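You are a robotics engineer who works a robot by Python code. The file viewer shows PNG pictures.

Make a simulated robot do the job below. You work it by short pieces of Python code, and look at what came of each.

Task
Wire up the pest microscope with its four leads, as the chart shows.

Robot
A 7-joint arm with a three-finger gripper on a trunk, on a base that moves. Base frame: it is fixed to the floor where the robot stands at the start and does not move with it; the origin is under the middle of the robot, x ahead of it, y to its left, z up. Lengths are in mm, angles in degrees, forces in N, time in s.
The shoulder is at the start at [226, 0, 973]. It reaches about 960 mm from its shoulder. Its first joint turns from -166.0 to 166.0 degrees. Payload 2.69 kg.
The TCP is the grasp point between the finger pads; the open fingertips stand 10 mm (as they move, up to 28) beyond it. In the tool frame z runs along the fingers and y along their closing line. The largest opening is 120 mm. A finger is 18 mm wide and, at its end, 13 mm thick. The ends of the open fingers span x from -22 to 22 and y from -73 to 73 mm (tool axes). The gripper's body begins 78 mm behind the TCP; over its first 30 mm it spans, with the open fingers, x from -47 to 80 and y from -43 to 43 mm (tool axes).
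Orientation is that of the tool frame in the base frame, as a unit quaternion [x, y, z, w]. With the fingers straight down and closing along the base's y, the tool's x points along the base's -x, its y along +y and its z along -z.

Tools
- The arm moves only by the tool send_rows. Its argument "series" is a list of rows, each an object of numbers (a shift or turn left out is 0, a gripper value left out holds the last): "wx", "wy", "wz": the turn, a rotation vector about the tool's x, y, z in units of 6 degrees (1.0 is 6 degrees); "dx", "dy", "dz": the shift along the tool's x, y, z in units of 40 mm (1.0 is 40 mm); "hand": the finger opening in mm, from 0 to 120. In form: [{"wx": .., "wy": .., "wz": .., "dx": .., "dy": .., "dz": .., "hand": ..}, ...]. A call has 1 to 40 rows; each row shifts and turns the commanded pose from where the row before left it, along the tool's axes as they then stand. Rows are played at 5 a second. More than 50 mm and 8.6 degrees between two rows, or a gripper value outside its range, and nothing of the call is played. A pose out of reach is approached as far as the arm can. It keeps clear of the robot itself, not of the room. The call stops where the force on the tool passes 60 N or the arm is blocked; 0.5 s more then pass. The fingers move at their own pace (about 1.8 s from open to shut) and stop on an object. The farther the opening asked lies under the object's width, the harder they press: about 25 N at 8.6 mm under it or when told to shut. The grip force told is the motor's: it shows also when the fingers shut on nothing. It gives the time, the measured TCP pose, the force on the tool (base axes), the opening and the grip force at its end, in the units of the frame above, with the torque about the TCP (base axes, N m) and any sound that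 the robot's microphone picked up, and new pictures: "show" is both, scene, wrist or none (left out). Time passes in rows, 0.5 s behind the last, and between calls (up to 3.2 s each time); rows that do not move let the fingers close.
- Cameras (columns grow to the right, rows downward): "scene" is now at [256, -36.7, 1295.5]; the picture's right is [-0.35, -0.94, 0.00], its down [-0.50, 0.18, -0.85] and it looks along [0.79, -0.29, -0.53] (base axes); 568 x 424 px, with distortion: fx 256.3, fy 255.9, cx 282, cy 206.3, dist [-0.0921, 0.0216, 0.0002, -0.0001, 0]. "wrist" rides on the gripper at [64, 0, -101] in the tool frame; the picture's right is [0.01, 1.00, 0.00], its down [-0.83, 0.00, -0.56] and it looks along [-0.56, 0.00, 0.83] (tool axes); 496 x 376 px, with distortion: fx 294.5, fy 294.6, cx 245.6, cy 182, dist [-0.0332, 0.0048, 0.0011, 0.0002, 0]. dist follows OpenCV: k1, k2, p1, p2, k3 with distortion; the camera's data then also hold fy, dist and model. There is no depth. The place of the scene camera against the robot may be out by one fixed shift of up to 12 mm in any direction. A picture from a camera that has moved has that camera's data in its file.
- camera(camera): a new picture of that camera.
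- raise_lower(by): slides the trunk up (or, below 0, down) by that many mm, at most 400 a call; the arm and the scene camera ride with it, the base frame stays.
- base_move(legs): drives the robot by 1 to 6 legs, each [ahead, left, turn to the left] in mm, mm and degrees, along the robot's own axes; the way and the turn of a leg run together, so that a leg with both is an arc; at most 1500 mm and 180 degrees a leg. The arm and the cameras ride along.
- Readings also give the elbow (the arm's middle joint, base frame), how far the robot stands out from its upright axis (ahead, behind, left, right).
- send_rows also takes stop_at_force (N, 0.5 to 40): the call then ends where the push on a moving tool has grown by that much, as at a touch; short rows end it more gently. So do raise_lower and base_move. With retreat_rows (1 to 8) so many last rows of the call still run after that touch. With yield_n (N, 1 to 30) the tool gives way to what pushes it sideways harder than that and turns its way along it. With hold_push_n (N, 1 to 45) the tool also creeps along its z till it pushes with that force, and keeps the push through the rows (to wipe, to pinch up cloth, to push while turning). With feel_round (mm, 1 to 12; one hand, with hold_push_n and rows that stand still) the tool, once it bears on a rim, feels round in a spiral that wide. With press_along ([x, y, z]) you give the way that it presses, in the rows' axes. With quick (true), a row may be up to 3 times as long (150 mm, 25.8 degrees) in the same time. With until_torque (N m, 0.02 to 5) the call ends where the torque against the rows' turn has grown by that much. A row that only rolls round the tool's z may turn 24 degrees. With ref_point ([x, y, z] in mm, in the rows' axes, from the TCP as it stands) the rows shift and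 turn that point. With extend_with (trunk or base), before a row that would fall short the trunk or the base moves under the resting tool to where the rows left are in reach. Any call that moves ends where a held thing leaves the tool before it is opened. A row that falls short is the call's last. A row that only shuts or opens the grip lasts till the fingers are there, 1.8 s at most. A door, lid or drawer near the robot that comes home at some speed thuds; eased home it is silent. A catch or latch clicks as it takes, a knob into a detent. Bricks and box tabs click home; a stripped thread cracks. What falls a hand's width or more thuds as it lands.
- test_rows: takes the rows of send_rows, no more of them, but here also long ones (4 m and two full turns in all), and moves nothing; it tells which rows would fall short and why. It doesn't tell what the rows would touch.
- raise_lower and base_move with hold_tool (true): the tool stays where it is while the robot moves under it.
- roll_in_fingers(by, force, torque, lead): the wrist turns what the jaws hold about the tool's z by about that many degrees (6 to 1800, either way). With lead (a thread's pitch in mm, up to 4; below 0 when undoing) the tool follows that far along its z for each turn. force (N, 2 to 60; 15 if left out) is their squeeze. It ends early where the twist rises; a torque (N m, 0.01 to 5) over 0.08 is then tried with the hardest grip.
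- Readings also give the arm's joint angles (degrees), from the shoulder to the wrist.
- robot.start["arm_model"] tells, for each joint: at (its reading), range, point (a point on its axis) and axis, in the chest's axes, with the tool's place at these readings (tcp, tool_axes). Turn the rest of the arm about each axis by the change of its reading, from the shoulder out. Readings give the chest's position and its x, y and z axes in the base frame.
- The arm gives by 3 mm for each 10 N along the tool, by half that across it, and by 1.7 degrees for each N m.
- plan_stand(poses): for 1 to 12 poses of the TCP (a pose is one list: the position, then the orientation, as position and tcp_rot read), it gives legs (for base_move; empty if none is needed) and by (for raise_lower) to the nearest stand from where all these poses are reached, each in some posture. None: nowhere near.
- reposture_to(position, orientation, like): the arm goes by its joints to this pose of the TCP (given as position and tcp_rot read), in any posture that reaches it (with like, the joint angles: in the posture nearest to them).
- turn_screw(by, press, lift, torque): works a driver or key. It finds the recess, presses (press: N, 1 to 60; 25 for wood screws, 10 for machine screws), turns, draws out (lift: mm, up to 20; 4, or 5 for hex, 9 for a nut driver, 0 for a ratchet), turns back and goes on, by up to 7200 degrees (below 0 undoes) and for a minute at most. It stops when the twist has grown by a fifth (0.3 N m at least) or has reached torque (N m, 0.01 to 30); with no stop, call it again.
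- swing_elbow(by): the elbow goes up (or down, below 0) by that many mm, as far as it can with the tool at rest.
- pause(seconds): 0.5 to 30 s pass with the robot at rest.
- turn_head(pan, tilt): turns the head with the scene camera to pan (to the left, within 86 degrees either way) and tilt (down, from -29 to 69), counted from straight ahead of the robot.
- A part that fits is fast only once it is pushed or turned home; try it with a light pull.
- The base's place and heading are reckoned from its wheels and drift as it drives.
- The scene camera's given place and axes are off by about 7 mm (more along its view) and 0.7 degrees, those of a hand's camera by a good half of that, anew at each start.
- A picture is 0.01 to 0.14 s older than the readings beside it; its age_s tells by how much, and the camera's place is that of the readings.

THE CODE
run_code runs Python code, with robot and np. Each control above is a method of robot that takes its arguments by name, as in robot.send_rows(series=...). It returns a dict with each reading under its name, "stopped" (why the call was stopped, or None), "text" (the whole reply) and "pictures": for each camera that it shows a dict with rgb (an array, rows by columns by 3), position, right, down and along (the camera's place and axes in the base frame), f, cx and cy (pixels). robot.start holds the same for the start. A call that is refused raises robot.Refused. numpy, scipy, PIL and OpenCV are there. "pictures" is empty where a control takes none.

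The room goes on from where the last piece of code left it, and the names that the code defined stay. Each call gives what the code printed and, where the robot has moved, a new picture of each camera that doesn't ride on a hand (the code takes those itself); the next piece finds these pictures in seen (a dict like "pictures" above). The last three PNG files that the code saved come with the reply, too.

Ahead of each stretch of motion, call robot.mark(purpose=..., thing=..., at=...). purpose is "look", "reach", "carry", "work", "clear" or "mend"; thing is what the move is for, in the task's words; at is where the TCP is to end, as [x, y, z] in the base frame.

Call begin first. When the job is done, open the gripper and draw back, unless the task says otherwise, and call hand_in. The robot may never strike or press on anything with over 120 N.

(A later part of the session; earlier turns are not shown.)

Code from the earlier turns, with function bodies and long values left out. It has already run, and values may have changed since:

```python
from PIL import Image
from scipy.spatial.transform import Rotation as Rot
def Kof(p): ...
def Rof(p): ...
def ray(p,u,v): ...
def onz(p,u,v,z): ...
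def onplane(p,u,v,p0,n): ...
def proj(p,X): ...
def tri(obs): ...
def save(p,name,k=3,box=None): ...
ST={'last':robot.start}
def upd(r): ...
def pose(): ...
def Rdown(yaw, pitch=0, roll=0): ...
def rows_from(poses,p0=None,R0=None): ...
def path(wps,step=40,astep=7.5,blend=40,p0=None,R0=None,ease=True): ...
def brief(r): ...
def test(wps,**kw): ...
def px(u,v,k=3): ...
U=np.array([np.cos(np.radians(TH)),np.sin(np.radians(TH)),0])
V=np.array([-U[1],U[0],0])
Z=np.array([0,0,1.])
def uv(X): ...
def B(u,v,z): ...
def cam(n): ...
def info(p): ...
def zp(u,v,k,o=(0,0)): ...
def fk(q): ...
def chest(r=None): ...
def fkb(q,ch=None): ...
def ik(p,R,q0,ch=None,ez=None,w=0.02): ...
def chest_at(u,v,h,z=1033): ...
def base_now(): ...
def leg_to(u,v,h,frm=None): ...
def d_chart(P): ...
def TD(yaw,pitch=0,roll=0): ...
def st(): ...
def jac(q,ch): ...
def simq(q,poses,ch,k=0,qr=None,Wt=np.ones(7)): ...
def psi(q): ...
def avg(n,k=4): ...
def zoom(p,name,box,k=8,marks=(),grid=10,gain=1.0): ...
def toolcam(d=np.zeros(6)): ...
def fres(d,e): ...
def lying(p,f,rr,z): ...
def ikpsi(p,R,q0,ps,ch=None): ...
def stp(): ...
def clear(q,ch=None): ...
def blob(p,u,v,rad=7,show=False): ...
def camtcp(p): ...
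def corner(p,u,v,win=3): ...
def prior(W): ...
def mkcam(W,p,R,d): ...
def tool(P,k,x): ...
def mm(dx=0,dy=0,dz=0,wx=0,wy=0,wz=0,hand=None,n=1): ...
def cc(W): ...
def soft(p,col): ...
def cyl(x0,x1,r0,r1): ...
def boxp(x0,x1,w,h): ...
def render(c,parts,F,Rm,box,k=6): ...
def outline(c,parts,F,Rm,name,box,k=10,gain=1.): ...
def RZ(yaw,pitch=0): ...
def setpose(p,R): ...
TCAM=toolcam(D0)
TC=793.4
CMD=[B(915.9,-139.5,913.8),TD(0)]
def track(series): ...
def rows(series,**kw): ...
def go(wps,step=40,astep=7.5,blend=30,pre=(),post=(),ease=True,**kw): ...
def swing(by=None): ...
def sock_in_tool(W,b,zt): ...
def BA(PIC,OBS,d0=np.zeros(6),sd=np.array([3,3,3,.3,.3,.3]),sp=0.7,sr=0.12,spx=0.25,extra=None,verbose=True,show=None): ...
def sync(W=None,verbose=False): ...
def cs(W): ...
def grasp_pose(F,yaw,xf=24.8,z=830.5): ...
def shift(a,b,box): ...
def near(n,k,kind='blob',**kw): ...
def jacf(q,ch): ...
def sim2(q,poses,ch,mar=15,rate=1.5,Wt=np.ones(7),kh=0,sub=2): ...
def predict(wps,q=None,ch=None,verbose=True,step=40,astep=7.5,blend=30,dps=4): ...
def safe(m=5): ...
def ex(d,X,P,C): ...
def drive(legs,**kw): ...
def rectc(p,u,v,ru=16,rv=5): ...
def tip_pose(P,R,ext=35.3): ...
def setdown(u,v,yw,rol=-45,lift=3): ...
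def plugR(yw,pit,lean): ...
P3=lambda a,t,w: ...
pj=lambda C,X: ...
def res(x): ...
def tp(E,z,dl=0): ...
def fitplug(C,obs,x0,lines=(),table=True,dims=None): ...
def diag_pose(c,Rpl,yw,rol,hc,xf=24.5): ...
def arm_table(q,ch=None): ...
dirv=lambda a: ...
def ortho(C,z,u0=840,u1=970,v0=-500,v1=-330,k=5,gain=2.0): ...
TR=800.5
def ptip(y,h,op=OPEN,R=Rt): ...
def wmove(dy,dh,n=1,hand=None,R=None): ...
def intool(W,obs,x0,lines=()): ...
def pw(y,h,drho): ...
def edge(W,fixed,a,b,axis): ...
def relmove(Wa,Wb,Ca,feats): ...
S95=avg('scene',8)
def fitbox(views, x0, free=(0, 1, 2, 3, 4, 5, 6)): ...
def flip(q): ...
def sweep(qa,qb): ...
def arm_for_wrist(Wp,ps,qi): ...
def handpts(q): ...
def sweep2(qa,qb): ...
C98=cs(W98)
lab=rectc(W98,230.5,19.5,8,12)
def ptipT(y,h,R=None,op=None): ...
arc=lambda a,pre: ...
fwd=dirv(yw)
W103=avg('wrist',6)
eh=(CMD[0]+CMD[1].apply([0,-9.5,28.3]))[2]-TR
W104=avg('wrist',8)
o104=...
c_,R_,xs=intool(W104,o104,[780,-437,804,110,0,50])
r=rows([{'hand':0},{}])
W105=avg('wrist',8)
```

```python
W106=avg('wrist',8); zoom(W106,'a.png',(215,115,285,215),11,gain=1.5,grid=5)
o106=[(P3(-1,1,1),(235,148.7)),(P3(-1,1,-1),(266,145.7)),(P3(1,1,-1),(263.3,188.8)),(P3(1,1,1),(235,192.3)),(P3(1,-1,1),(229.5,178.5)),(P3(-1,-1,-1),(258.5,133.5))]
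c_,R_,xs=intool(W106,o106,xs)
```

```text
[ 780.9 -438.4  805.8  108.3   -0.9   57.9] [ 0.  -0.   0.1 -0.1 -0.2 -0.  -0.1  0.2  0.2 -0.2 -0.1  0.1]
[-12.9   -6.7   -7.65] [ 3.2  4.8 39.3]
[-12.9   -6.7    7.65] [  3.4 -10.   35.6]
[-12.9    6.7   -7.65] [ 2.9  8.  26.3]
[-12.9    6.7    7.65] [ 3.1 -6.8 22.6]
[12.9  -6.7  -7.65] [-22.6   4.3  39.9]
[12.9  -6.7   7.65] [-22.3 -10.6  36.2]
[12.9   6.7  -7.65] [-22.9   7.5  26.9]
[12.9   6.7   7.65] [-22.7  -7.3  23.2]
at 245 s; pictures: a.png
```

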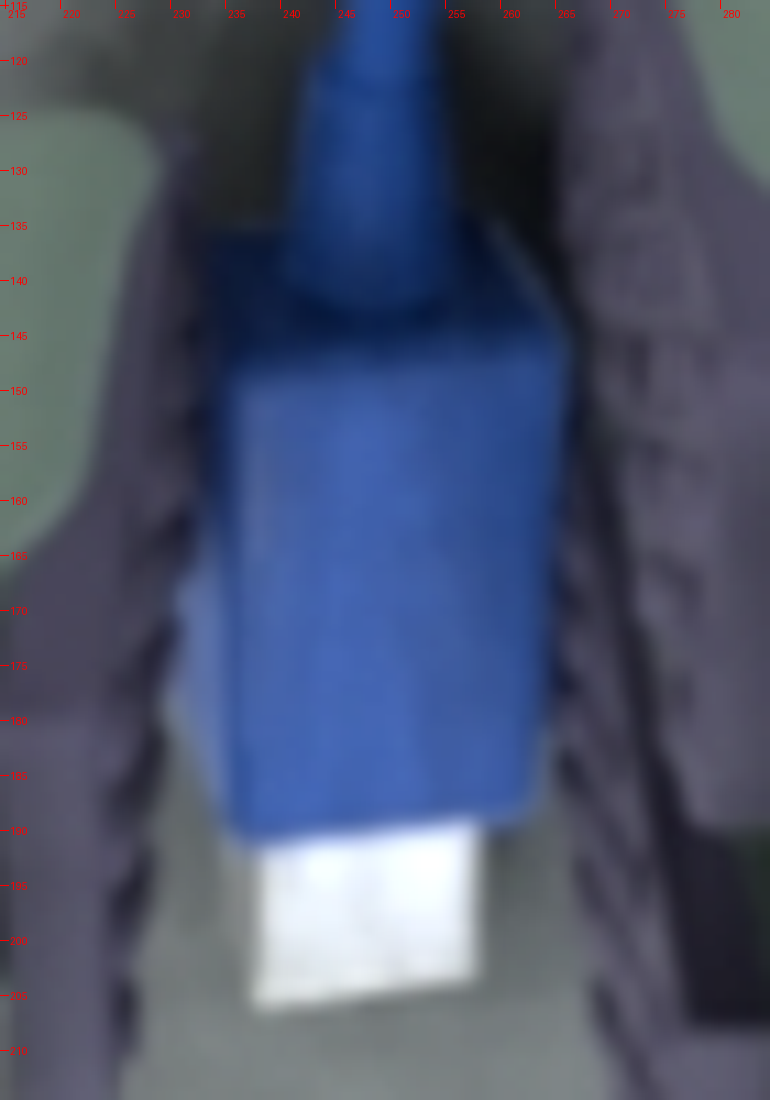

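```python
R0_=TD(108,0,0)
Ow=CMD[0]+CMD[1].apply([0,4.5,41.6-7]); print(uv(Ow))
pv=Ow-fwd*22-R0_.apply([0,4.5,41.6-7]); pv[2]=Ow[2]-(R0_.apply([0,4.5,34.6]))[2]+2.5
wps=[(CMD[0]+[0,0,3]-fwd*4,CMD[1],0),(pv,R0_,0)]
predict(wps,blend=2,step=12); assert min(ST['pred'][k] for k in('worst','wr','cam'))>10
robot.mark(purpose='work',thing='blue lead, far plug (seat it in the grip)',at=[float(x) for x in pv-[0,0,6]])
r=go(wps,blend=2,step=12)
r=rows(mm(dz=13,n=7),stop_at_force=20)
print('tips over table',CMD[0][2]-28.3-TR)
W107=avg('wrist',8); zoom(W107,'a.png',(215,115,285,215),11,gain=1.5,grid=5)
```

```text
[ 780.02 -449.06  800.83]
end [ 83. 106. -90. 129. 103. -80. -63.] psi 76 min {'up': 252, 'fore': 46, 'wr': 24, 'cam': 162, 'lim': 4, 'err': 0, 'worst': 46}
stopped: None | clock: 245.8 | position: [642.0, -658.3, 838.5] | tcp_rot: [0.724, -0.69, 0.0, -0.001] | force: [-0.7, 0.5, 0.2] | moment: [-0.01, -0.04, 0.01] | grip_width: 17.1 | gripper_force: 19.3 | joint angles: [82.8, 106.3, -90.1, 129.3, 102.6, -79.6, -62.6] | elbow: [316.6, -806.0, 1133.9]
  > joints allow a turn about the tool's z of: [70.0, -110.0]
uvz [ 791.99 -467.2   838.5 ] yaw 107.9 pitch 0.1 elbow [ 516.62 -694.96 1133.9 ] {'up': 253, 'fore': 45, 'wr': 25, 'cam': 176} chest z 1030.0
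psi 75.1
cmd [ 791.83 -468.34  837.93] diff [0.16 1.14 0.57] [ 0.08 -0.08 -0.06]
stopped: None | clock: 247.4 | position: [643.0, -657.8, 833.5] | tcp_rot: [0.724, -0.69, 0.004, -0.005] | force: [1.0, -1.4, 19.7] | moment: [0.07, -0.02, 0.01] | grip_width: 16.0 | gripper_force: 17.9 | joint angles: [82.6, 105.5, -90.8, 129.4, 101.4, -79.1, -62.3] | elbow: [314.8, -807.2, 1125.9]
  > joints allow a turn about the tool's z of: [100.0, -110.0]
uvz [ 792.82 -466.46  833.5 ] yaw 107.9 pitch 0.1 elbow [ 515.2  -696.59 1125.9 ] {'up': 254, 'fore': 45, 'wr': 26, 'cam': 178} chest z 1030.5
psi 75.6
cmd [ 791.83 -468.34  824.93] diff [0.99 1.89 8.57] [ 0.1  -0.73 -0.06]
tips over table -3.867138610443817
at 247 s; pictures: scene, a.png
```

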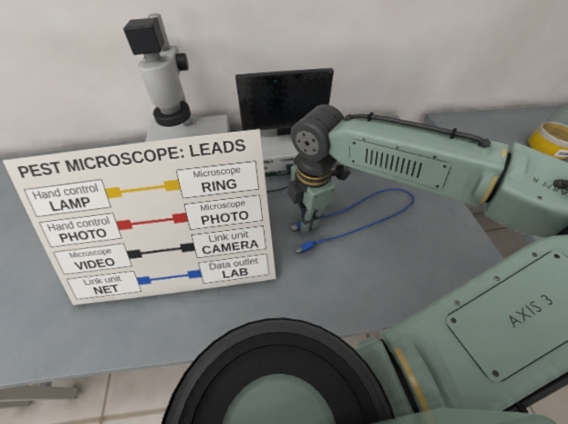

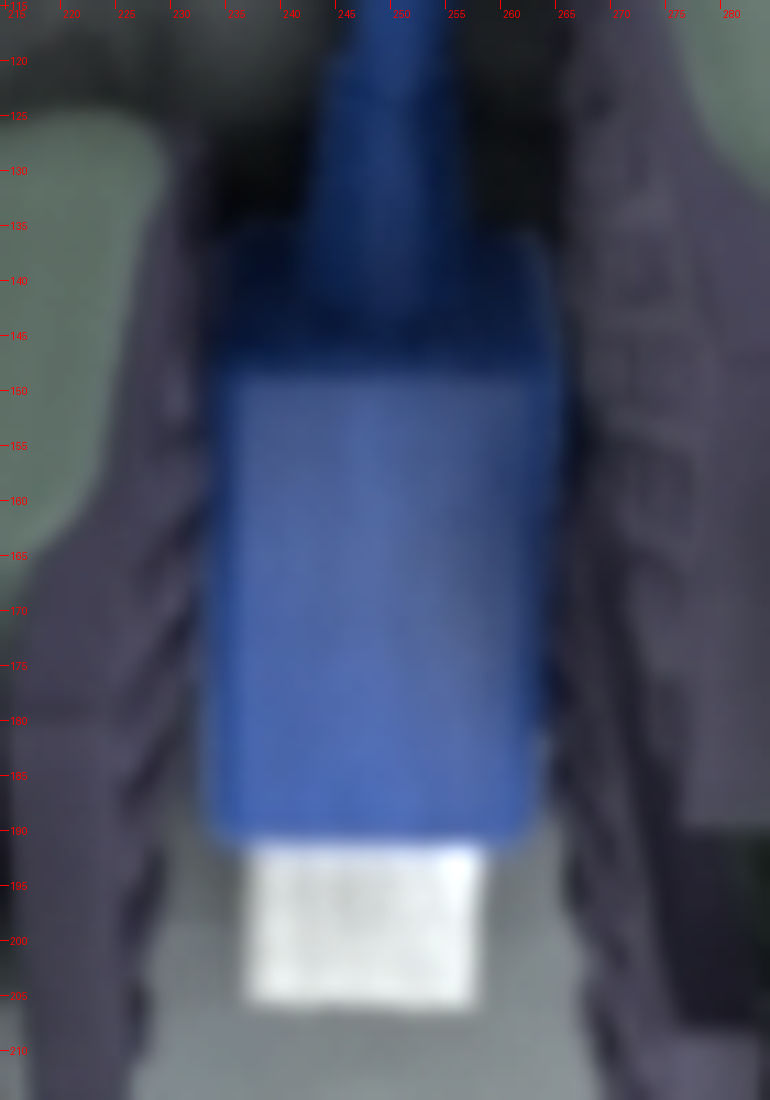

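```python
print('cam z',uv(camtcp(W107)[0]))
for z in (26.2,):
    print(onplane(TCAM,248,191.5,[0,0,z],Z),onplane(TCAM,249,148.5,[0,0,z],Z),onplane(TCAM,247.2,206.2,[0,0,z+2.8],Z),onplane(TCAM,257.7,205,[0,0,z+2.8],Z)-onplane(TCAM,236.8,205,[0,0,z+2.8],Z))
X=onz(C98,*lab,830.4)-7*Rot.from_quat([-0.455,0.803,-0.263,0.281]).apply([0,0,1]); LABs=np.r_[X[:2],828.6]; print(uv(LABs))
Rt=TD(1.6); pt=LABs-Rt.apply([-38-9,-0.7,33.1])
pre=mm(dz=-6.5,hand=5)+[{}]
p1=CMD[0]+[0,0,6.5]
wps=[(B(800,-482,875),TD(102),5),(B(872,-610,898),TD(48),5),(B(912,-695,872),TD(6),5),(pt,Rt,5)]
q=predict(wps,blend=25); assert min(ST['pred'][k] for k in('worst','wr','cam'))>10
robot.mark(purpose='carry',thing='blue lead to data outlet LAB',at=[float(x) for x in pt])
r=go(wps,blend=25,step=30,pre=pre)
W108=avg('wrist',10); sync(W108); zoom(W108,'a.png',(210,120,290,245),9,gain=1.6); save(W108,'b.png',2)
```

```text
cam z [ 792.02 -467.74  832.31]
[-24.2  -0.5  26.2] [ 1.31 -0.18 26.2 ] [-36.34  -0.86  29.  ] [ 0.01 11.71  0.  ]
[ 972.52 -704.69  828.6 ]
end [  74.  106. -100.   79.  108.  -84.    0.] psi 72 min {'up': 245, 'fore': 54, 'wr': 32, 'cam': 181, 'lim': 15, 'err': 0, 'worst': 54}
stopped: None | clock: 251.8 | position: [706.7, -921.1, 860.5] | tcp_rot: [0.118, 0.993, -0.001, -0.001] | force: [-0.5, -0.3, 0.1] | moment: [0.02, -0.01, 0.02] | grip_width: 16.0 | gripper_force: 17.7 | joint angles: [74.7, 105.8, -99.2, 79.2, 107.2, -84.3, 0.7] | elbow: [365.1, -809.3, 1120.4]
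  > joints allow a turn about the tool's z of: [180.0, -170.0]
uvz [ 923.25 -703.89  860.5 ] yaw 1.6 pitch -0.1 elbow [ 564.3  -685.44 1120.4 ] {'up': 243, 'fore': 285, 'wr': 282, 'cam': 304} chest z 1028.0
psi 72.9
cmd [ 925.52 -705.3   861.7 ] diff [-2.27  1.42 -1.2 ] [-0.1   0.13  0.03]
sync [-0.59  0.41 -0.35] [ 0.01  0.05 -0.01] -> [ 924.93 -704.89  861.35]
at 252 s; pictures: scene, a.png, b.png
```

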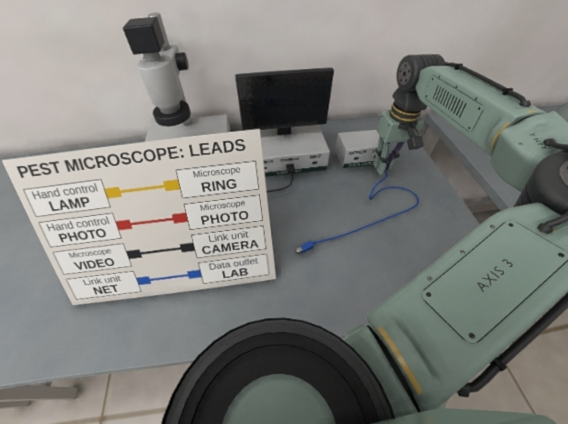

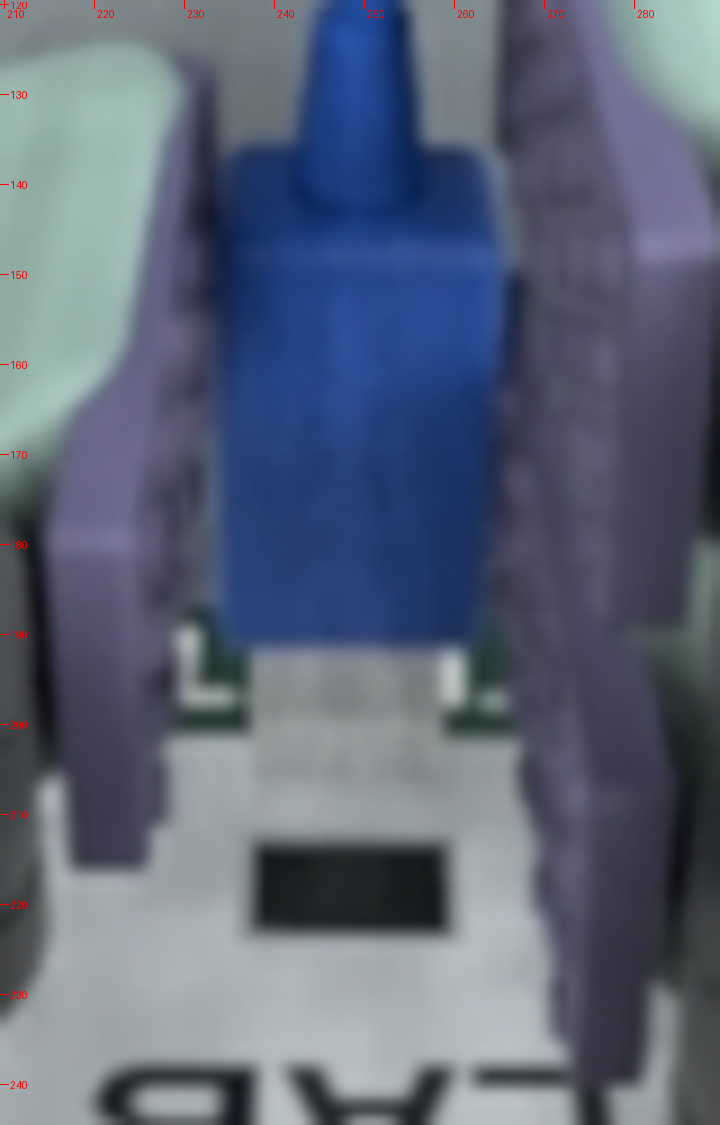

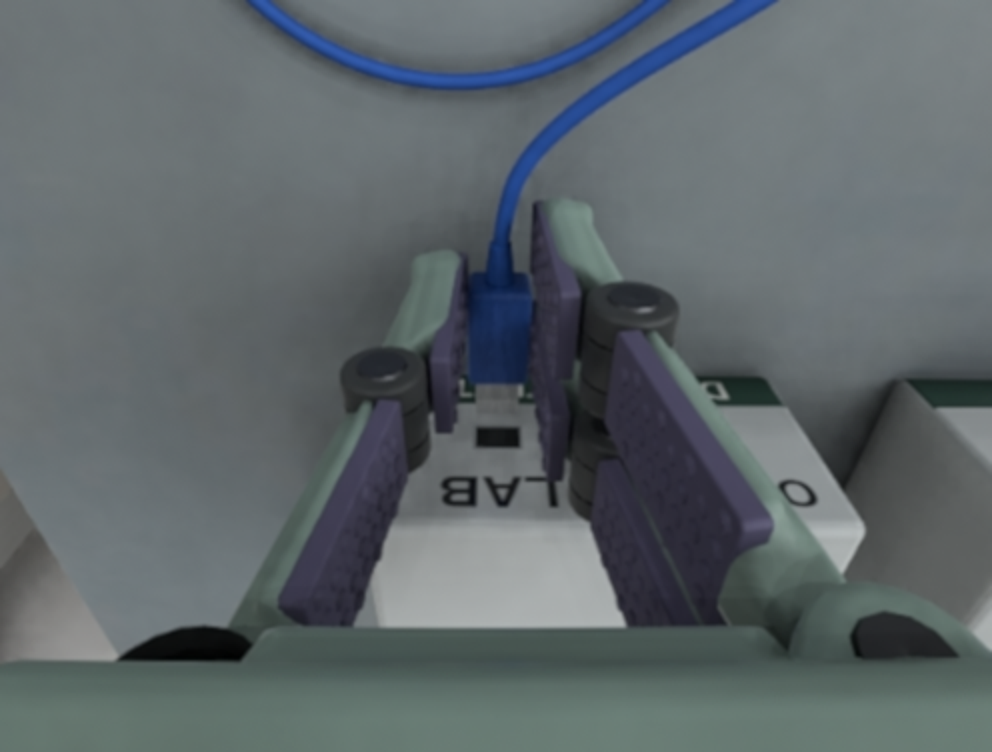

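```python
sk=rectc(W108,248.3,218.2,16,8); X=onplane(TCAM,*sk,[0,0,32.5],Z); tipc=onplane(TCAM,247.5,206.2,[0,0,28.5],Z); print(sk,X,tipc)
print('band',[(x,round(edge(W108,(x-3,x+3),197,207,1),2)) for x in (375,460,480)], 'top edge')
robot.mark(purpose='work',thing='blue plug into data outlet LAB',at=[float(x) for x in CMD[0]+CMD[1].apply([-24,0,0])])
dx=X[0]-tipc[0]; dy=X[1]-tipc[1]
r=rows(mm(dx=dx*0.55,dy=dy)+mm(dx=dx*0.45-0.5,n=2)+[{},{}])
W109=avg('wrist',8); zoom(W109,'a.png',(215,165,285,245),12,gain=1.8)
```

```text
(np.float64(248.48422781732296), np.float64(218.1462789899121)) [-48.13  -0.02  32.5 ] [-35.94  -0.69  28.5 ]
band [(375, np.float64(202.55)), (460, np.float64(198.32)), (480, np.float64(203.18))] top edge
stopped: None | clock: 252.9 | position: [719.2, -923.5, 861.6] | tcp_rot: [0.117, 0.993, -0.001, -0.002] | force: [-2.5, 1.0, 0.4] | moment: [0.06, 0.03, -0.02] | grip_width: 16.0 | gripper_force: 17.7 | joint angles: [72.4, 105.2, -99.2, 76.2, 106.9, -85.2, 0.1] | elbow: [380.9, -809.4, 1114.7]
  > mean force: [-2.42, 0.73, 0.99]
  > joints allow a turn about the tool's z of: [180.0, -170.0]
uvz [ 935.94 -702.93  861.6 ] yaw 1.7 pitch -0.2 elbow [ 579.57 -681.4  1114.7 ] {'up': 239, 'fore': 284, 'wr': 285, 'cam': 305} chest z 1028.1
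psi 73.4
cmd [ 937.6  -703.87  861.33] diff [-1.65  0.94  0.27] [-0.09  0.19  0.15]
at 253 s; pictures: scene, a.png
```

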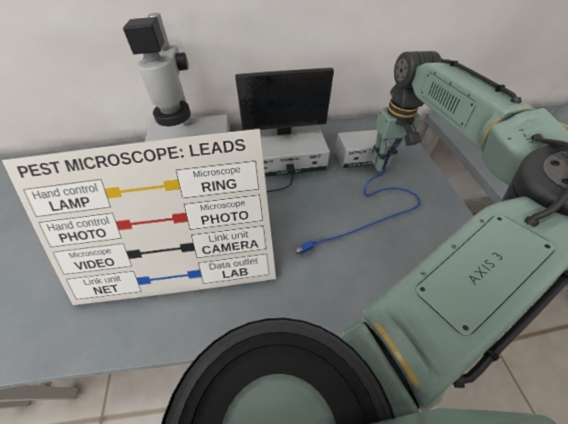

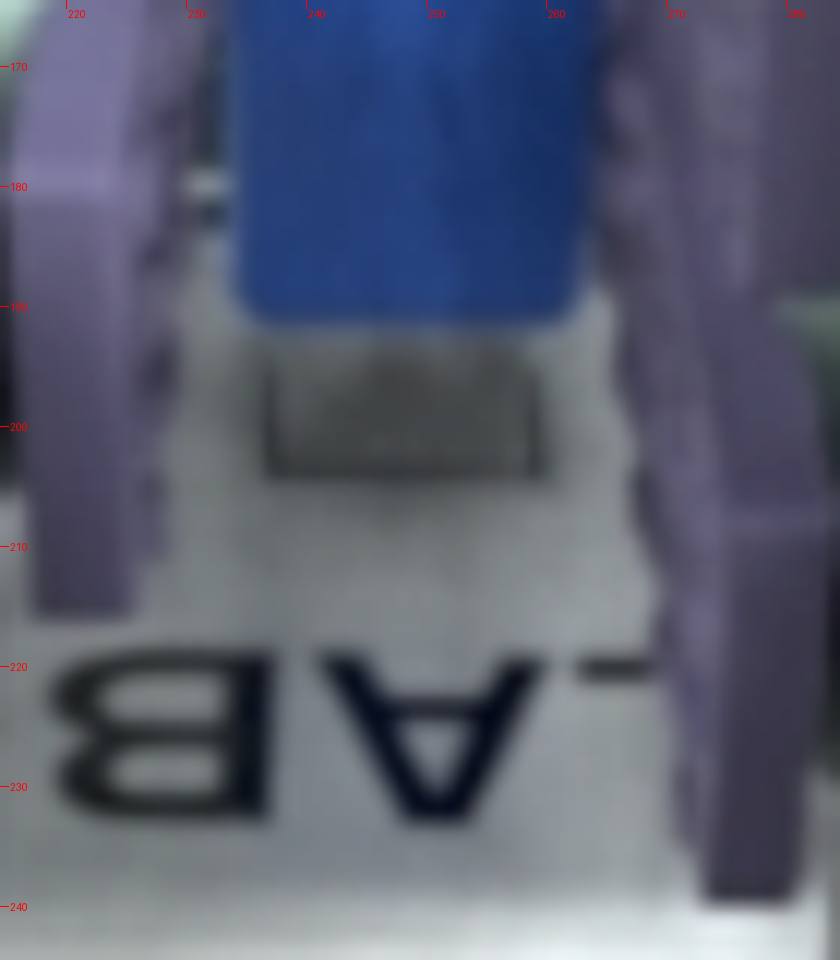

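```python
r=rows(mm(dx=-9,n=3)+[{},{}],stop_at_force=20)
W110=avg('wrist',8); zoom(W110,'a.png',(215,165,285,245),12,gain=1.8)
```

```text
stopped: None | clock: 254.1 | position: [726.4, -924.9, 862.9] | tcp_rot: [0.116, 0.993, 0.001, -0.006] | force: [-12.4, 6.0, 3.0] | moment: [0.12, 0.19, 0.07] | grip_width: 16.0 | gripper_force: 17.3 | joint angles: [70.6, 105.5, -100.3, 73.8, 107.8, -85.6, -0.9] | elbow: [386.7, -802.4, 1121.1]
  > mean force: [-11.79, 5.35, 3.14]
  > joints allow a turn about the tool's z of: [180.0, -170.0]
uvz [ 943.26 -702.39  862.9 ] yaw 1.9 pitch -0.7 elbow [ 583.34 -673.13 1121.1 ] {'up': 237, 'fore': 283, 'wr': 290, 'cam': 308} chest z 1028.0
psi 72.5
cmd [ 946.59 -703.61  861.33] diff [-3.33  1.22  1.57] [0.19 0.62 0.26]
at 254 s; pictures: scene, a.png
```

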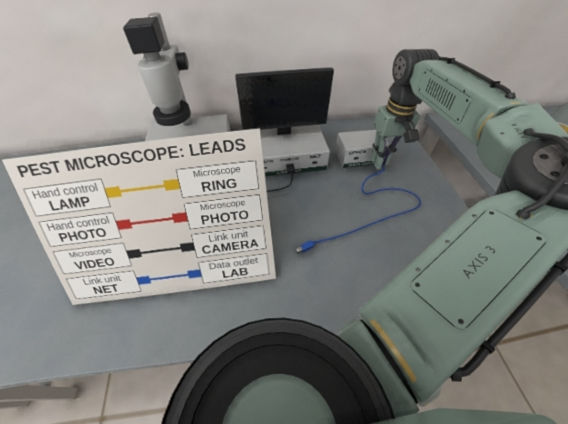

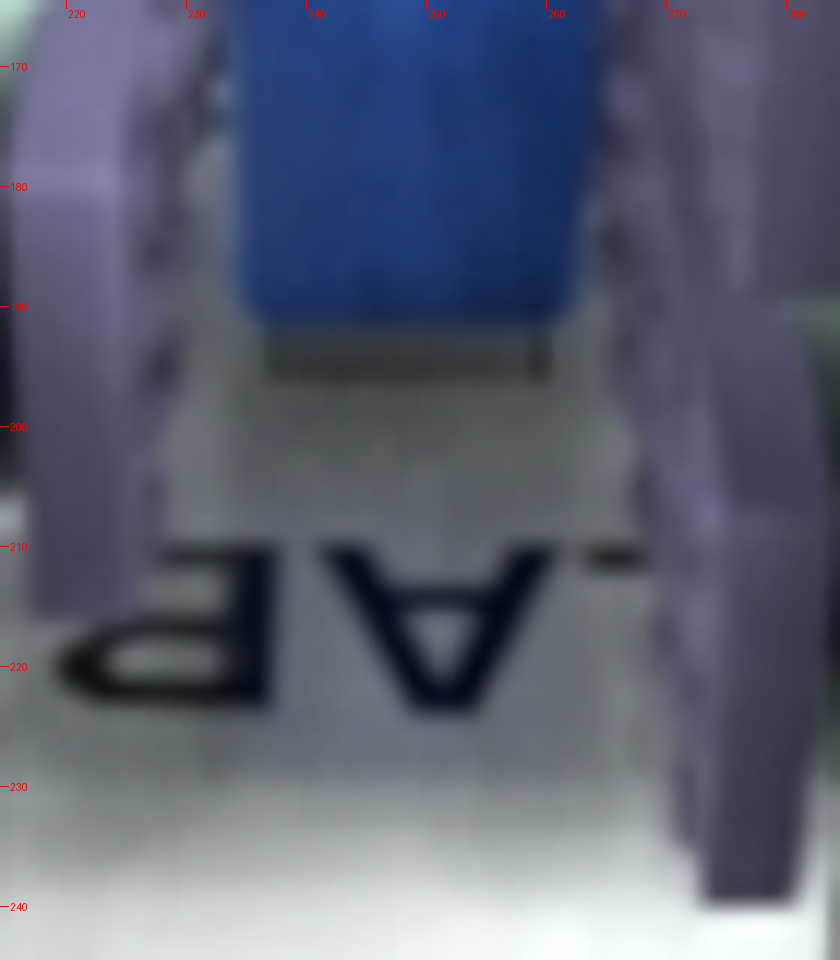

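```python
r=rows(mm(dx=-8,dz=-0.6,dy=0.4,n=3)+[{},{}])
print([l for l in r['text'].split('\n') if 'heard' in l])
W111=avg('wrist',8); zoom(W111,'a.png',(215,165,285,245),12,gain=1.8)
```

```text
stopped: None | clock: 255.2 | position: [730.9, -926.3, 861.5] | tcp_rot: [0.116, 0.993, 0.002, -0.012] | force: [-16.6, 8.0, 0.9] | moment: [0.21, 0.43, 0.12] | grip_width: 16.0 | gripper_force: 18.2 | joint angles: [69.2, 105.1, -100.5, 71.8, 107.7, -86.5, -1.4] | elbow: [398.9, -808.5, 1116.6]
  > mean force: [-17.45, 6.95, 2.73]
  > joints allow a turn about the tool's z of: [180.0, -170.0]
  > heard: snap
uvz [ 947.97 -702.57  861.5 ] yaw 1.9 pitch -1.4 elbow [ 596.71 -675.82 1116.6 ] {'up': 234, 'fore': 283, 'wr': 293, 'cam': 309} chest z 1028.0
psi 72.7
cmd [ 954.58 -702.99  861.92] diff [-6.61  0.43 -0.42] [0.38 1.29 0.26]
['heard: snap']
at 255 s; pictures: scene, a.png
```

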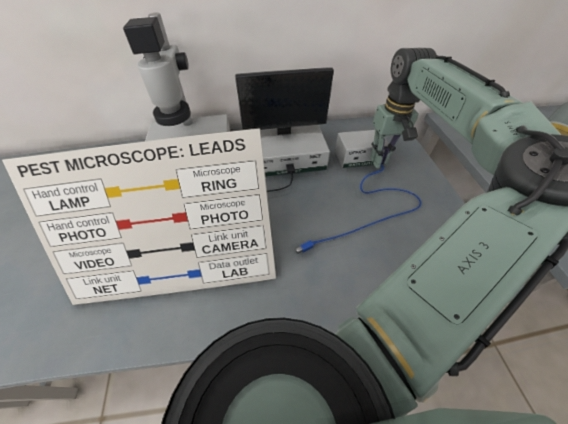

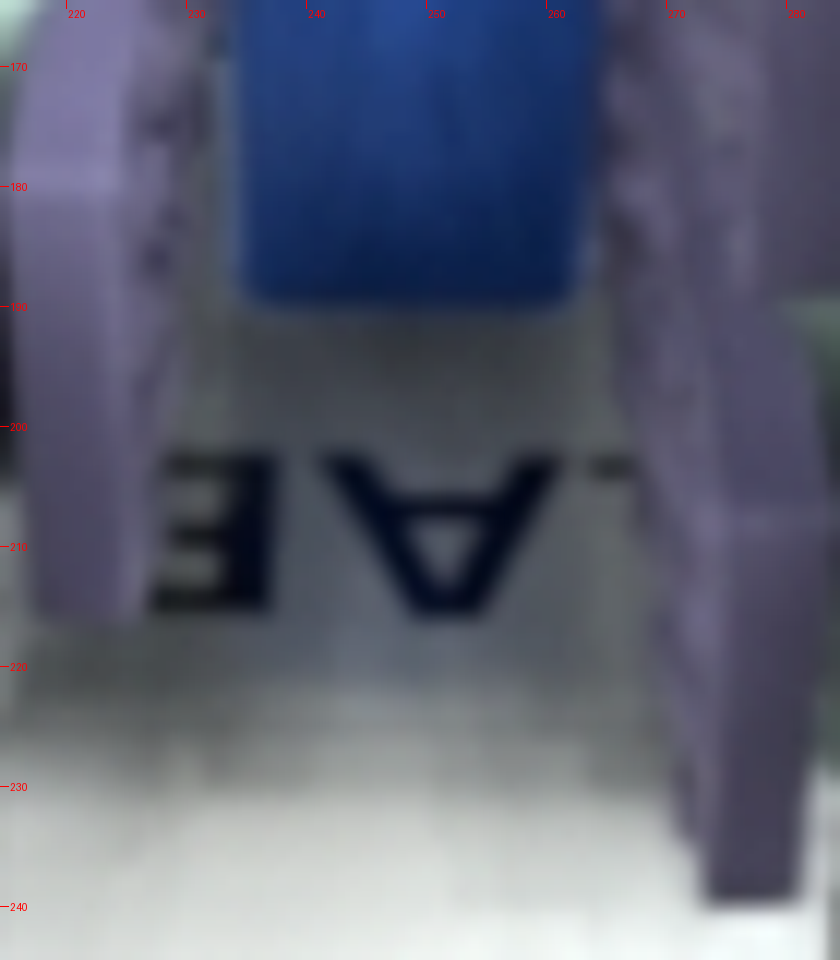

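```python
r=rows(mm(dx=7.5,dz=0.5,n=2)+[{},{}])
W112=avg('wrist',8); zoom(W112,'a.png',(215,165,285,245),12,gain=1.8)
S112=avg('scene',10); zoom(S112,'b.png',(280,150,430,265),8,gain=1.3)
o=Image.new('RGB',(1400,700))
for i,S in enumerate([S95,S112]):
    zoom(S,'t.png',(288,230,323,265),20,gain=1.5,grid=5); o.paste(Image.open('t.png'),(i*700,0))
o.save('t.png')
```

```text
stopped: None | clock: 256.1 | position: [730.5, -926.9, 860.5] | tcp_rot: [0.117, 0.993, -0.002, 0.001] | force: [2.2, -1.8, 1.3] | moment: [-0.01, -0.04, 0.0] | grip_width: 16.0 | gripper_force: 17.4 | joint angles: [70.6, 105.2, -99.9, 73.8, 107.2, -85.1, -0.6] | elbow: [392.1, -806.9, 1116.4]
  > mean force: [0.55, -0.44, 1.17]
  > joints allow a turn about the tool's z of: [180.0, -170.0]
uvz [ 947.74 -703.25  860.5 ] yaw 1.7 pitch 0.1 elbow [ 589.73 -676.06 1116.4 ] {'up': 235, 'fore': 283, 'wr': 290, 'cam': 308} chest z 1027.5
psi 73.0
cmd [ 947.08 -703.2   861.42] diff [ 0.66 -0.05 -0.92] [-0.25 -0.14  0.15]
at 256 s; pictures: scene, a.png, b.png, t.png
```

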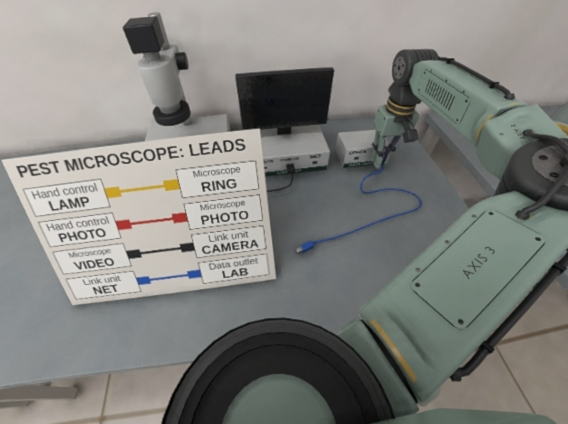

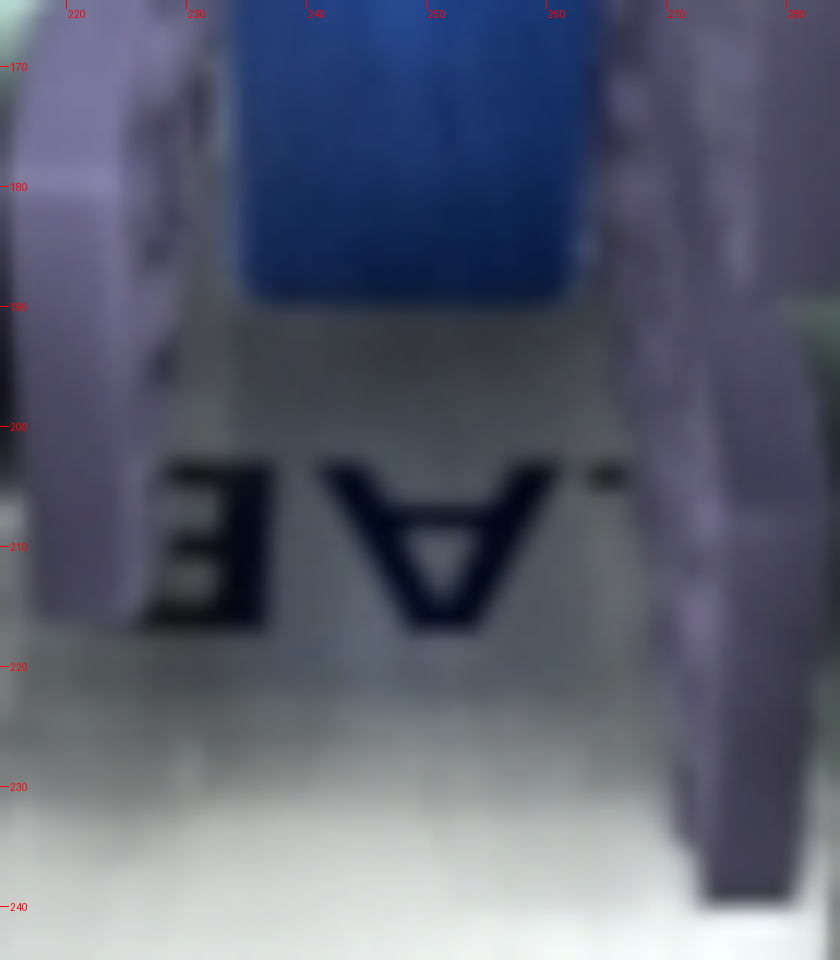

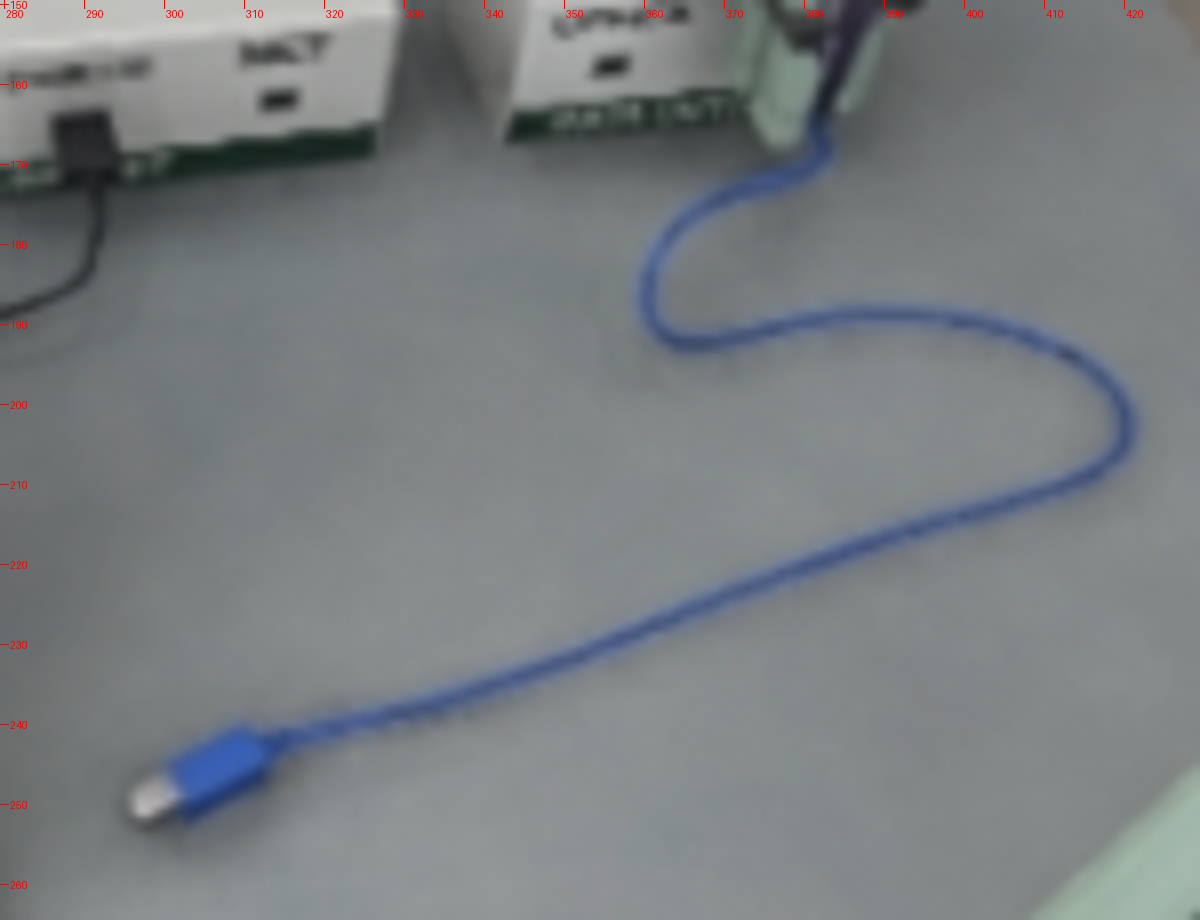

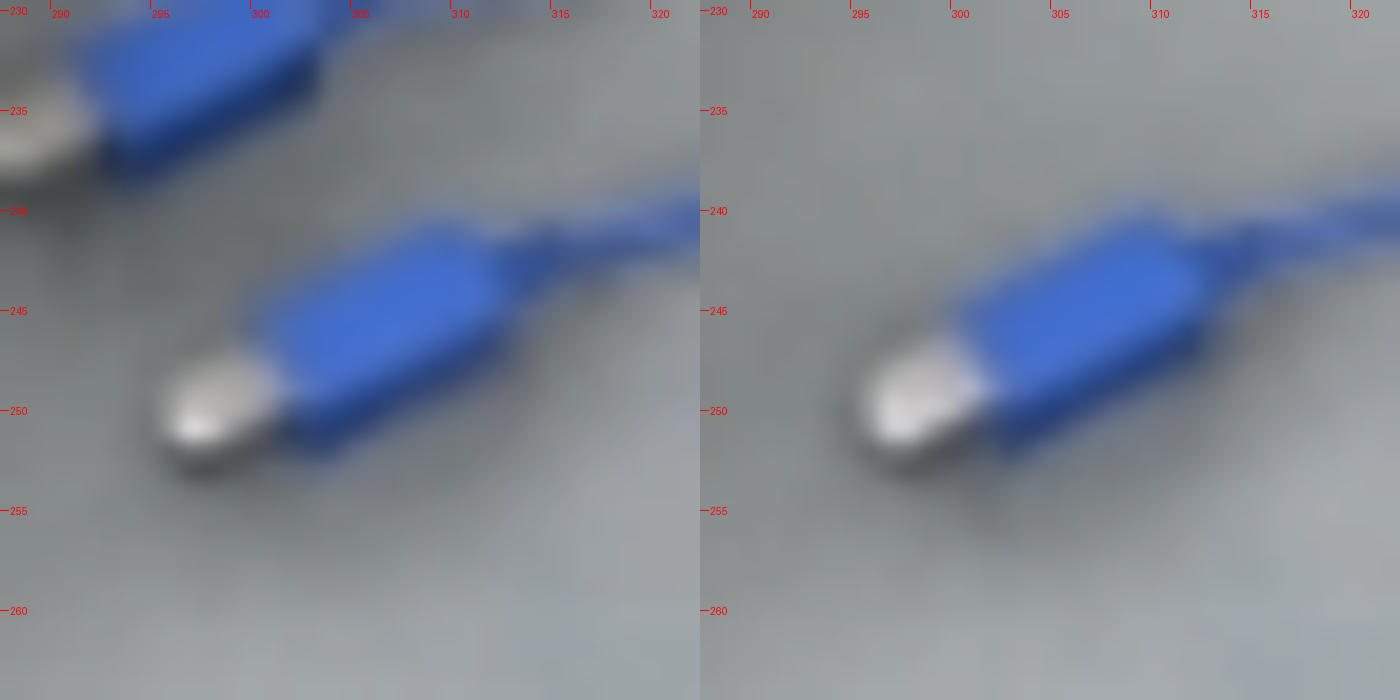

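```python
r=rows(mm(dx=1.4)+[{},{},{}])
W113=avg('wrist',8)
for W in (W111,W112,W113): print(round(edge(W,(240,256),186,194,1),2),round(edge(W,(242,244),199,206,1),2),round(edge(W,(235,236),199,206,1),2))
```

```text
stopped: None | clock: 257.0 | position: [730.4, -926.9, 860.5] | tcp_rot: [0.117, 0.993, -0.002, 0.001] | force: [3.6, -1.4, 0.1] | moment: [-0.04, -0.04, -0.01] | grip_width: 16.0 | gripper_force: 18.1 | joint angles: [70.6, 105.2, -99.8, 73.9, 107.2, -85.0, -0.5] | elbow: [389.9, -806.1, 1117.5]
  > mean force: [3.77, -1.78, -0.46]
  > joints allow a turn about the tool's z of: [180.0, -170.0]
uvz [ 947.64 -703.28  860.5 ] yaw 1.7 pitch 0.1 elbow [ 587.39 -675.86 1117.5 ] {'up': 235, 'fore': 282, 'wr': 289, 'cam': 308} chest z 1027.5
psi 73.1
cmd [ 945.68 -703.24  861.43] diff [ 1.96 -0.04 -0.93] [-0.25 -0.14  0.15]
190.39 201.64 202.26
190.28 202.84 203.22
190.44 202.82 203.17
at 257 s; pictures: scene
```

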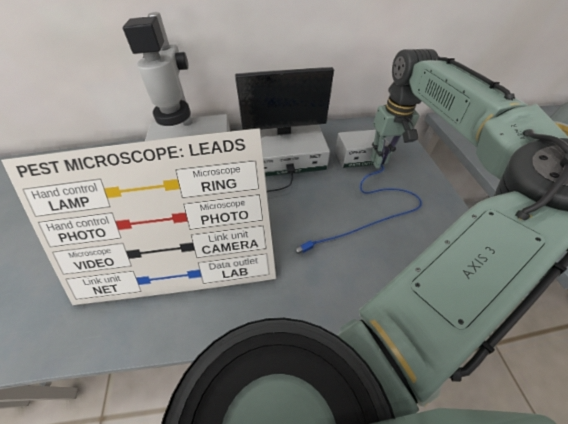

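```python
pre=mm(dx=-1.3)+[{'hand':24}]
p1=CMD[0]+CMD[1].apply([-1.3,0,0])
robot.mark(purpose='clear',thing='blue plug in LAB',at=[float(x) for x in p1+CMD[1].apply([4,0,-45])])
r=go([(p1+CMD[1].apply([1,0,-22]),CMD[1],24),(p1+CMD[1].apply([8,0,-48]),CMD[1],19.3)],step=16,blend=8,pre=pre,show='wrist'); W114=r['pictures']['wrist']; save(W114,'a.png',2)
robot.mark(purpose='reach',thing='blue lead, last plug',at=[float(x) for x in B(716,-472,843)])
r=drive([[-60,0,0]])
yw=112.7; RHO=-18; OPEN=19.0; Rt=TD(yw,0,RHO); rgt=dirv(yw+90); fwd=dirv(yw)
cb=B(729.4,-454.8,TR)+fwd*(13.3-25.3)
ph=ptipT(0,15.8+14); print(uv(ph))
wps=[(B(790,-580,905),TD(70,0,-8),None),(ph+B(0,-15,12)-B(0,0,0),TD(108,0,-17),None),(ph,Rt,None)]
q=predict(wps,blend=20); print(arm_table(q))
```

```text
stopped: None | clock: 259.0 | position: [723.0, -923.8, 910.0] | tcp_rot: [0.117, 0.993, 0.002, 0.002] | force: [-0.4, -0.4, 0.1] | moment: [-0.02, 0.03, 0.0] | grip_width: 19.5 | gripper_force: 0.1 | joint angles: [71.9, 108.8, -97.2, 73.4, 110.4, -88.6, -1.6] | elbow: [382.9, -799.8, 1139.5]
  > joints allow a turn about the tool's z of: [180.0, -170.0]
uvz [ 939.69 -702.22  910.  ] yaw 1.7 pitch 0.2 elbow [ 578.99 -671.61 1139.5 ] {'up': 241, 'fore': 291, 'wr': 288, 'cam': 303} chest z 1027.9
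psi 72.9
cmd [ 939.03 -703.42  909.43] diff [0.66 1.2  0.57] [ 0.19 -0.31  0.15]
stopped: None | clock: 260.2 | position: [663.0, -908.6, 909.4] | tcp_rot: [0.117, 0.993, 0.002, 0.002] | force: [-1.0, 0.3, -1.5] | moment: [0.0, 0.01, -0.02] | grip_width: 19.5 | gripper_force: 0.1 | joint angles: [71.8, 108.8, -97.2, 73.4, 110.4, -88.6, -1.6] | elbow: [321.5, -785.7, 1135.2]
uvz [ 877.8  -703.27  909.4 ] yaw 1.7 pitch 0.2 elbow [ 516.04 -674.09 1135.2 ] {'up': 294, 'fore': 290, 'wr': 269, 'cam': 299} chest z 1028.8
psi 72.9
base [ 147.99 -358.66    0.  ] -0.018472801510148074
[ 717.54 -472.77  854.25]
end [ 99.  98. -83. 140.  94. -71. -70.] psi 85 min {'up': 296, 'fore': 146, 'wr': 50, 'cam': 173, 'lim': 7, 'err': 0, 'worst': 146}
[242, 239, 229, 156]
at 260 s; pictures: scene, a.png
```

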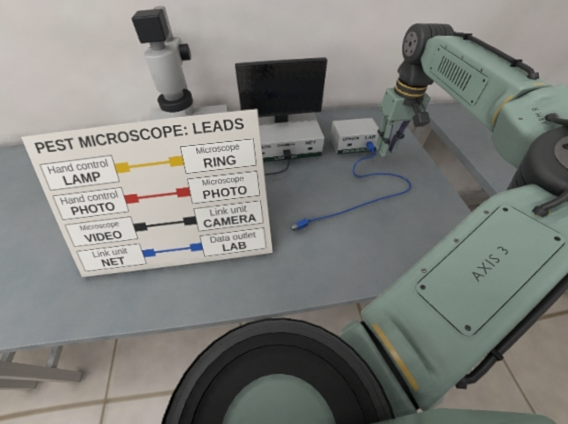

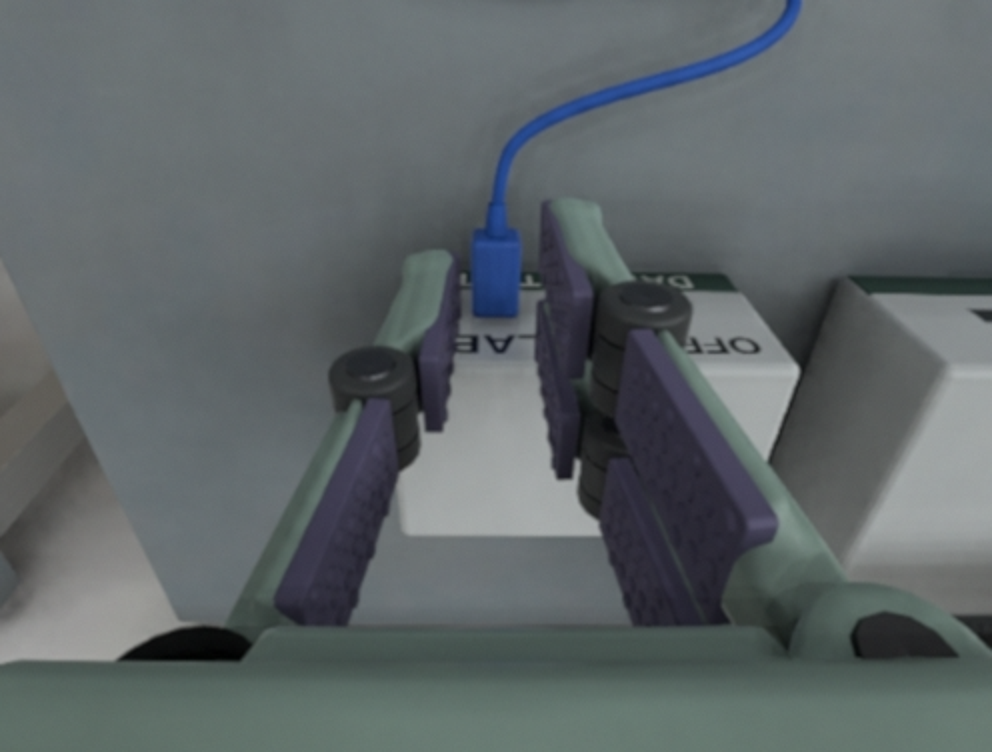

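```python
wps=[(B(790,-580,905),TD(70,0,-8),18.5),(ph+B(0,-15,12)-B(0,0,0),TD(108,0,-17),18.5),(ph,Rt,18.5)]
ser=rows_from(path(wps,40,7.5,20,CMD[0],CMD[1],True),CMD[0],CMD[1])
for i,row in enumerate(ser): row['hand']=23.0 if i<4 else 18.9
r=rows(ser)
W115=avg('wrist',10); sync(W115); zoom(W115,'a.png',(205,90,285,200),10,gain=1.5,grid=5)
```

```text
stopped: None | clock: 264.1 | position: [570.1, -644.2, 855.2] | tcp_rot: [0.745, -0.648, 0.104, -0.119] | force: [-0.5, -0.5, -0.2] | moment: [0.0, 0.02, 0.05] | grip_width: 19.5 | gripper_force: 0.0 | joint angles: [98.0, 95.2, -81.8, 139.7, 93.6, -74.2, -70.2] | elbow: [160.9, -787.7, 1065.0]
  > joints allow a turn about the tool's z of: [240.0, -100.0]
uvz [ 718.91 -472.42  855.2 ] yaw 113.1 pitch -0.0 elbow [ 361.57 -718.07 1065.  ] {'up': 307, 'fore': 147, 'wr': 50, 'cam': 174} chest z 1027.5
psi 87.9
cmd [ 717.54 -472.77  854.25] diff [1.37 0.35 0.95] [-0.02 -0.19  0.44]
sync [ 1.18 -0.88 -0.27] [ 0.01 -0.15  0.46] -> [ 718.72 -473.65  853.98]
at 264 s; pictures: scene, a.png
```

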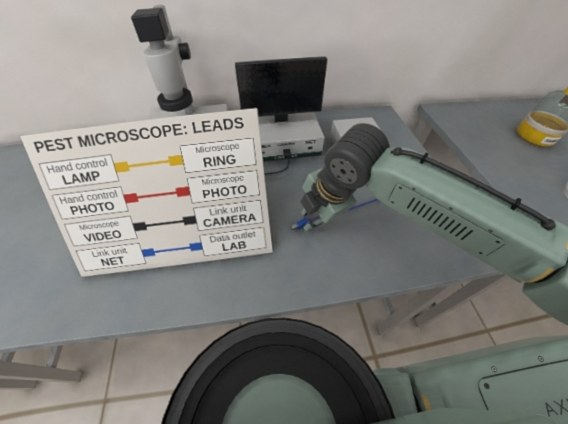

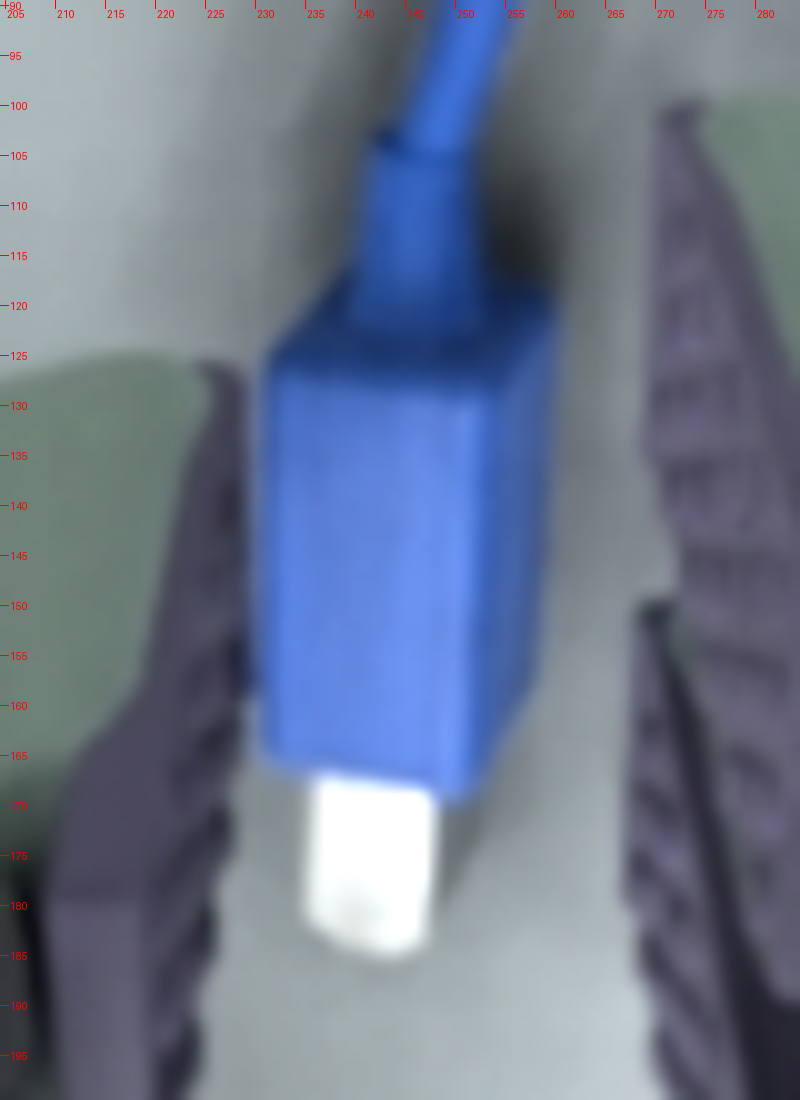

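```python
C115=cs(W115); corr=-7*CMD[1].apply([0,0,1]); corr[2]=0; zt=TC+15.6+0.35
rl,rr_,fr,fl=[onz(C115,*p_,zt)+corr for p_ in [(230.7,125.8),(253.7,128.7),(251.7,170.3),(230,166.3)]]
d=(fr+fl-rl-rr_); yw=np.degrees(np.arctan2(d@V,d@U)); print(uv(rl),uv(rr_),uv(fr),uv(fl),yw,np.linalg.norm(rl-rr_),np.linalg.norm(d)/2)
rgt=dirv(yw+90); fwd=dirv(yw); OPEN=18.6; Rt=TD(yw,0,RHO)
cb=(fr+fl)/2-fwd*25.0; cb[2]=TR
pt=ptipT(-0.2,15.6+2.2); print(uv(pt),CMD[1].inv().apply(pt-CMD[0]))
robot.mark(purpose='work',thing='blue lead, last plug (roll it flat and grip)',at=[float(x) for x in ptipT(-17,12)])
wps=[(pt,Rt,18.0)]; predict(wps); assert min(ST['pred'][k] for k in('worst','wr','cam'))>10
r=go(wps,step=6)
W116=avg('wrist',6); sync(W116)
o=Image.new('RGB',(1600,880))
for i,W in enumerate([W103,W116]):
    zoom(W,'t.png',(205,110,305,220),8,gain=1.5); o.paste(Image.open('t.png'),(i*800,0))
o.save('t.png')
```

```text
[ 740.96 -467.29  809.35] [ 728.87 -472.54  809.35] [ 719.23 -448.06  809.35] [ 731.79 -442.91  809.35] 111.05223880391046 13.177082632450249 26.179380034368933
[ 718.17 -475.1   842.31] [ 1.11  4.65 10.76]
end [ 98.  94. -84. 140.  91. -74. -68.] psi 88 min {'up': 307, 'fore': 142, 'wr': 49, 'cam': 176, 'lim': 7, 'err': 0, 'worst': 142}
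stopped: None | clock: 265.2 | position: [568.5, -645.2, 843.8] | tcp_rot: [0.733, -0.661, 0.104, -0.118] | force: [-0.2, 0.2, -0.8] | moment: [0.01, 0.01, -0.04] | grip_width: 17.8 | gripper_force: 0.1 | joint angles: [98.3, 94.7, -83.8, 140.4, 91.0, -73.5, -67.7] | elbow: [158.1, -789.2, 1058.9]
  > joints allow a turn about the tool's z of: [240.0, -100.0]
uvz [ 717.62 -473.81  843.8 ] yaw 111.1 pitch 0.2 elbow [ 359.26 -720.25 1058.9 ] {'up': 307, 'fore': 143, 'wr': 50, 'cam': 177} chest z 1027.4
psi 87.6
cmd [ 718.17 -475.1   842.31] diff [-0.55  1.29  1.49] [ 0.21 -0.09  0.07]
sync [-0.1   0.14  0.79] [ 0.08 -0.04  0.02] -> [ 718.07 -474.95  843.1 ]
at 265 s; pictures: scene, t.png
```

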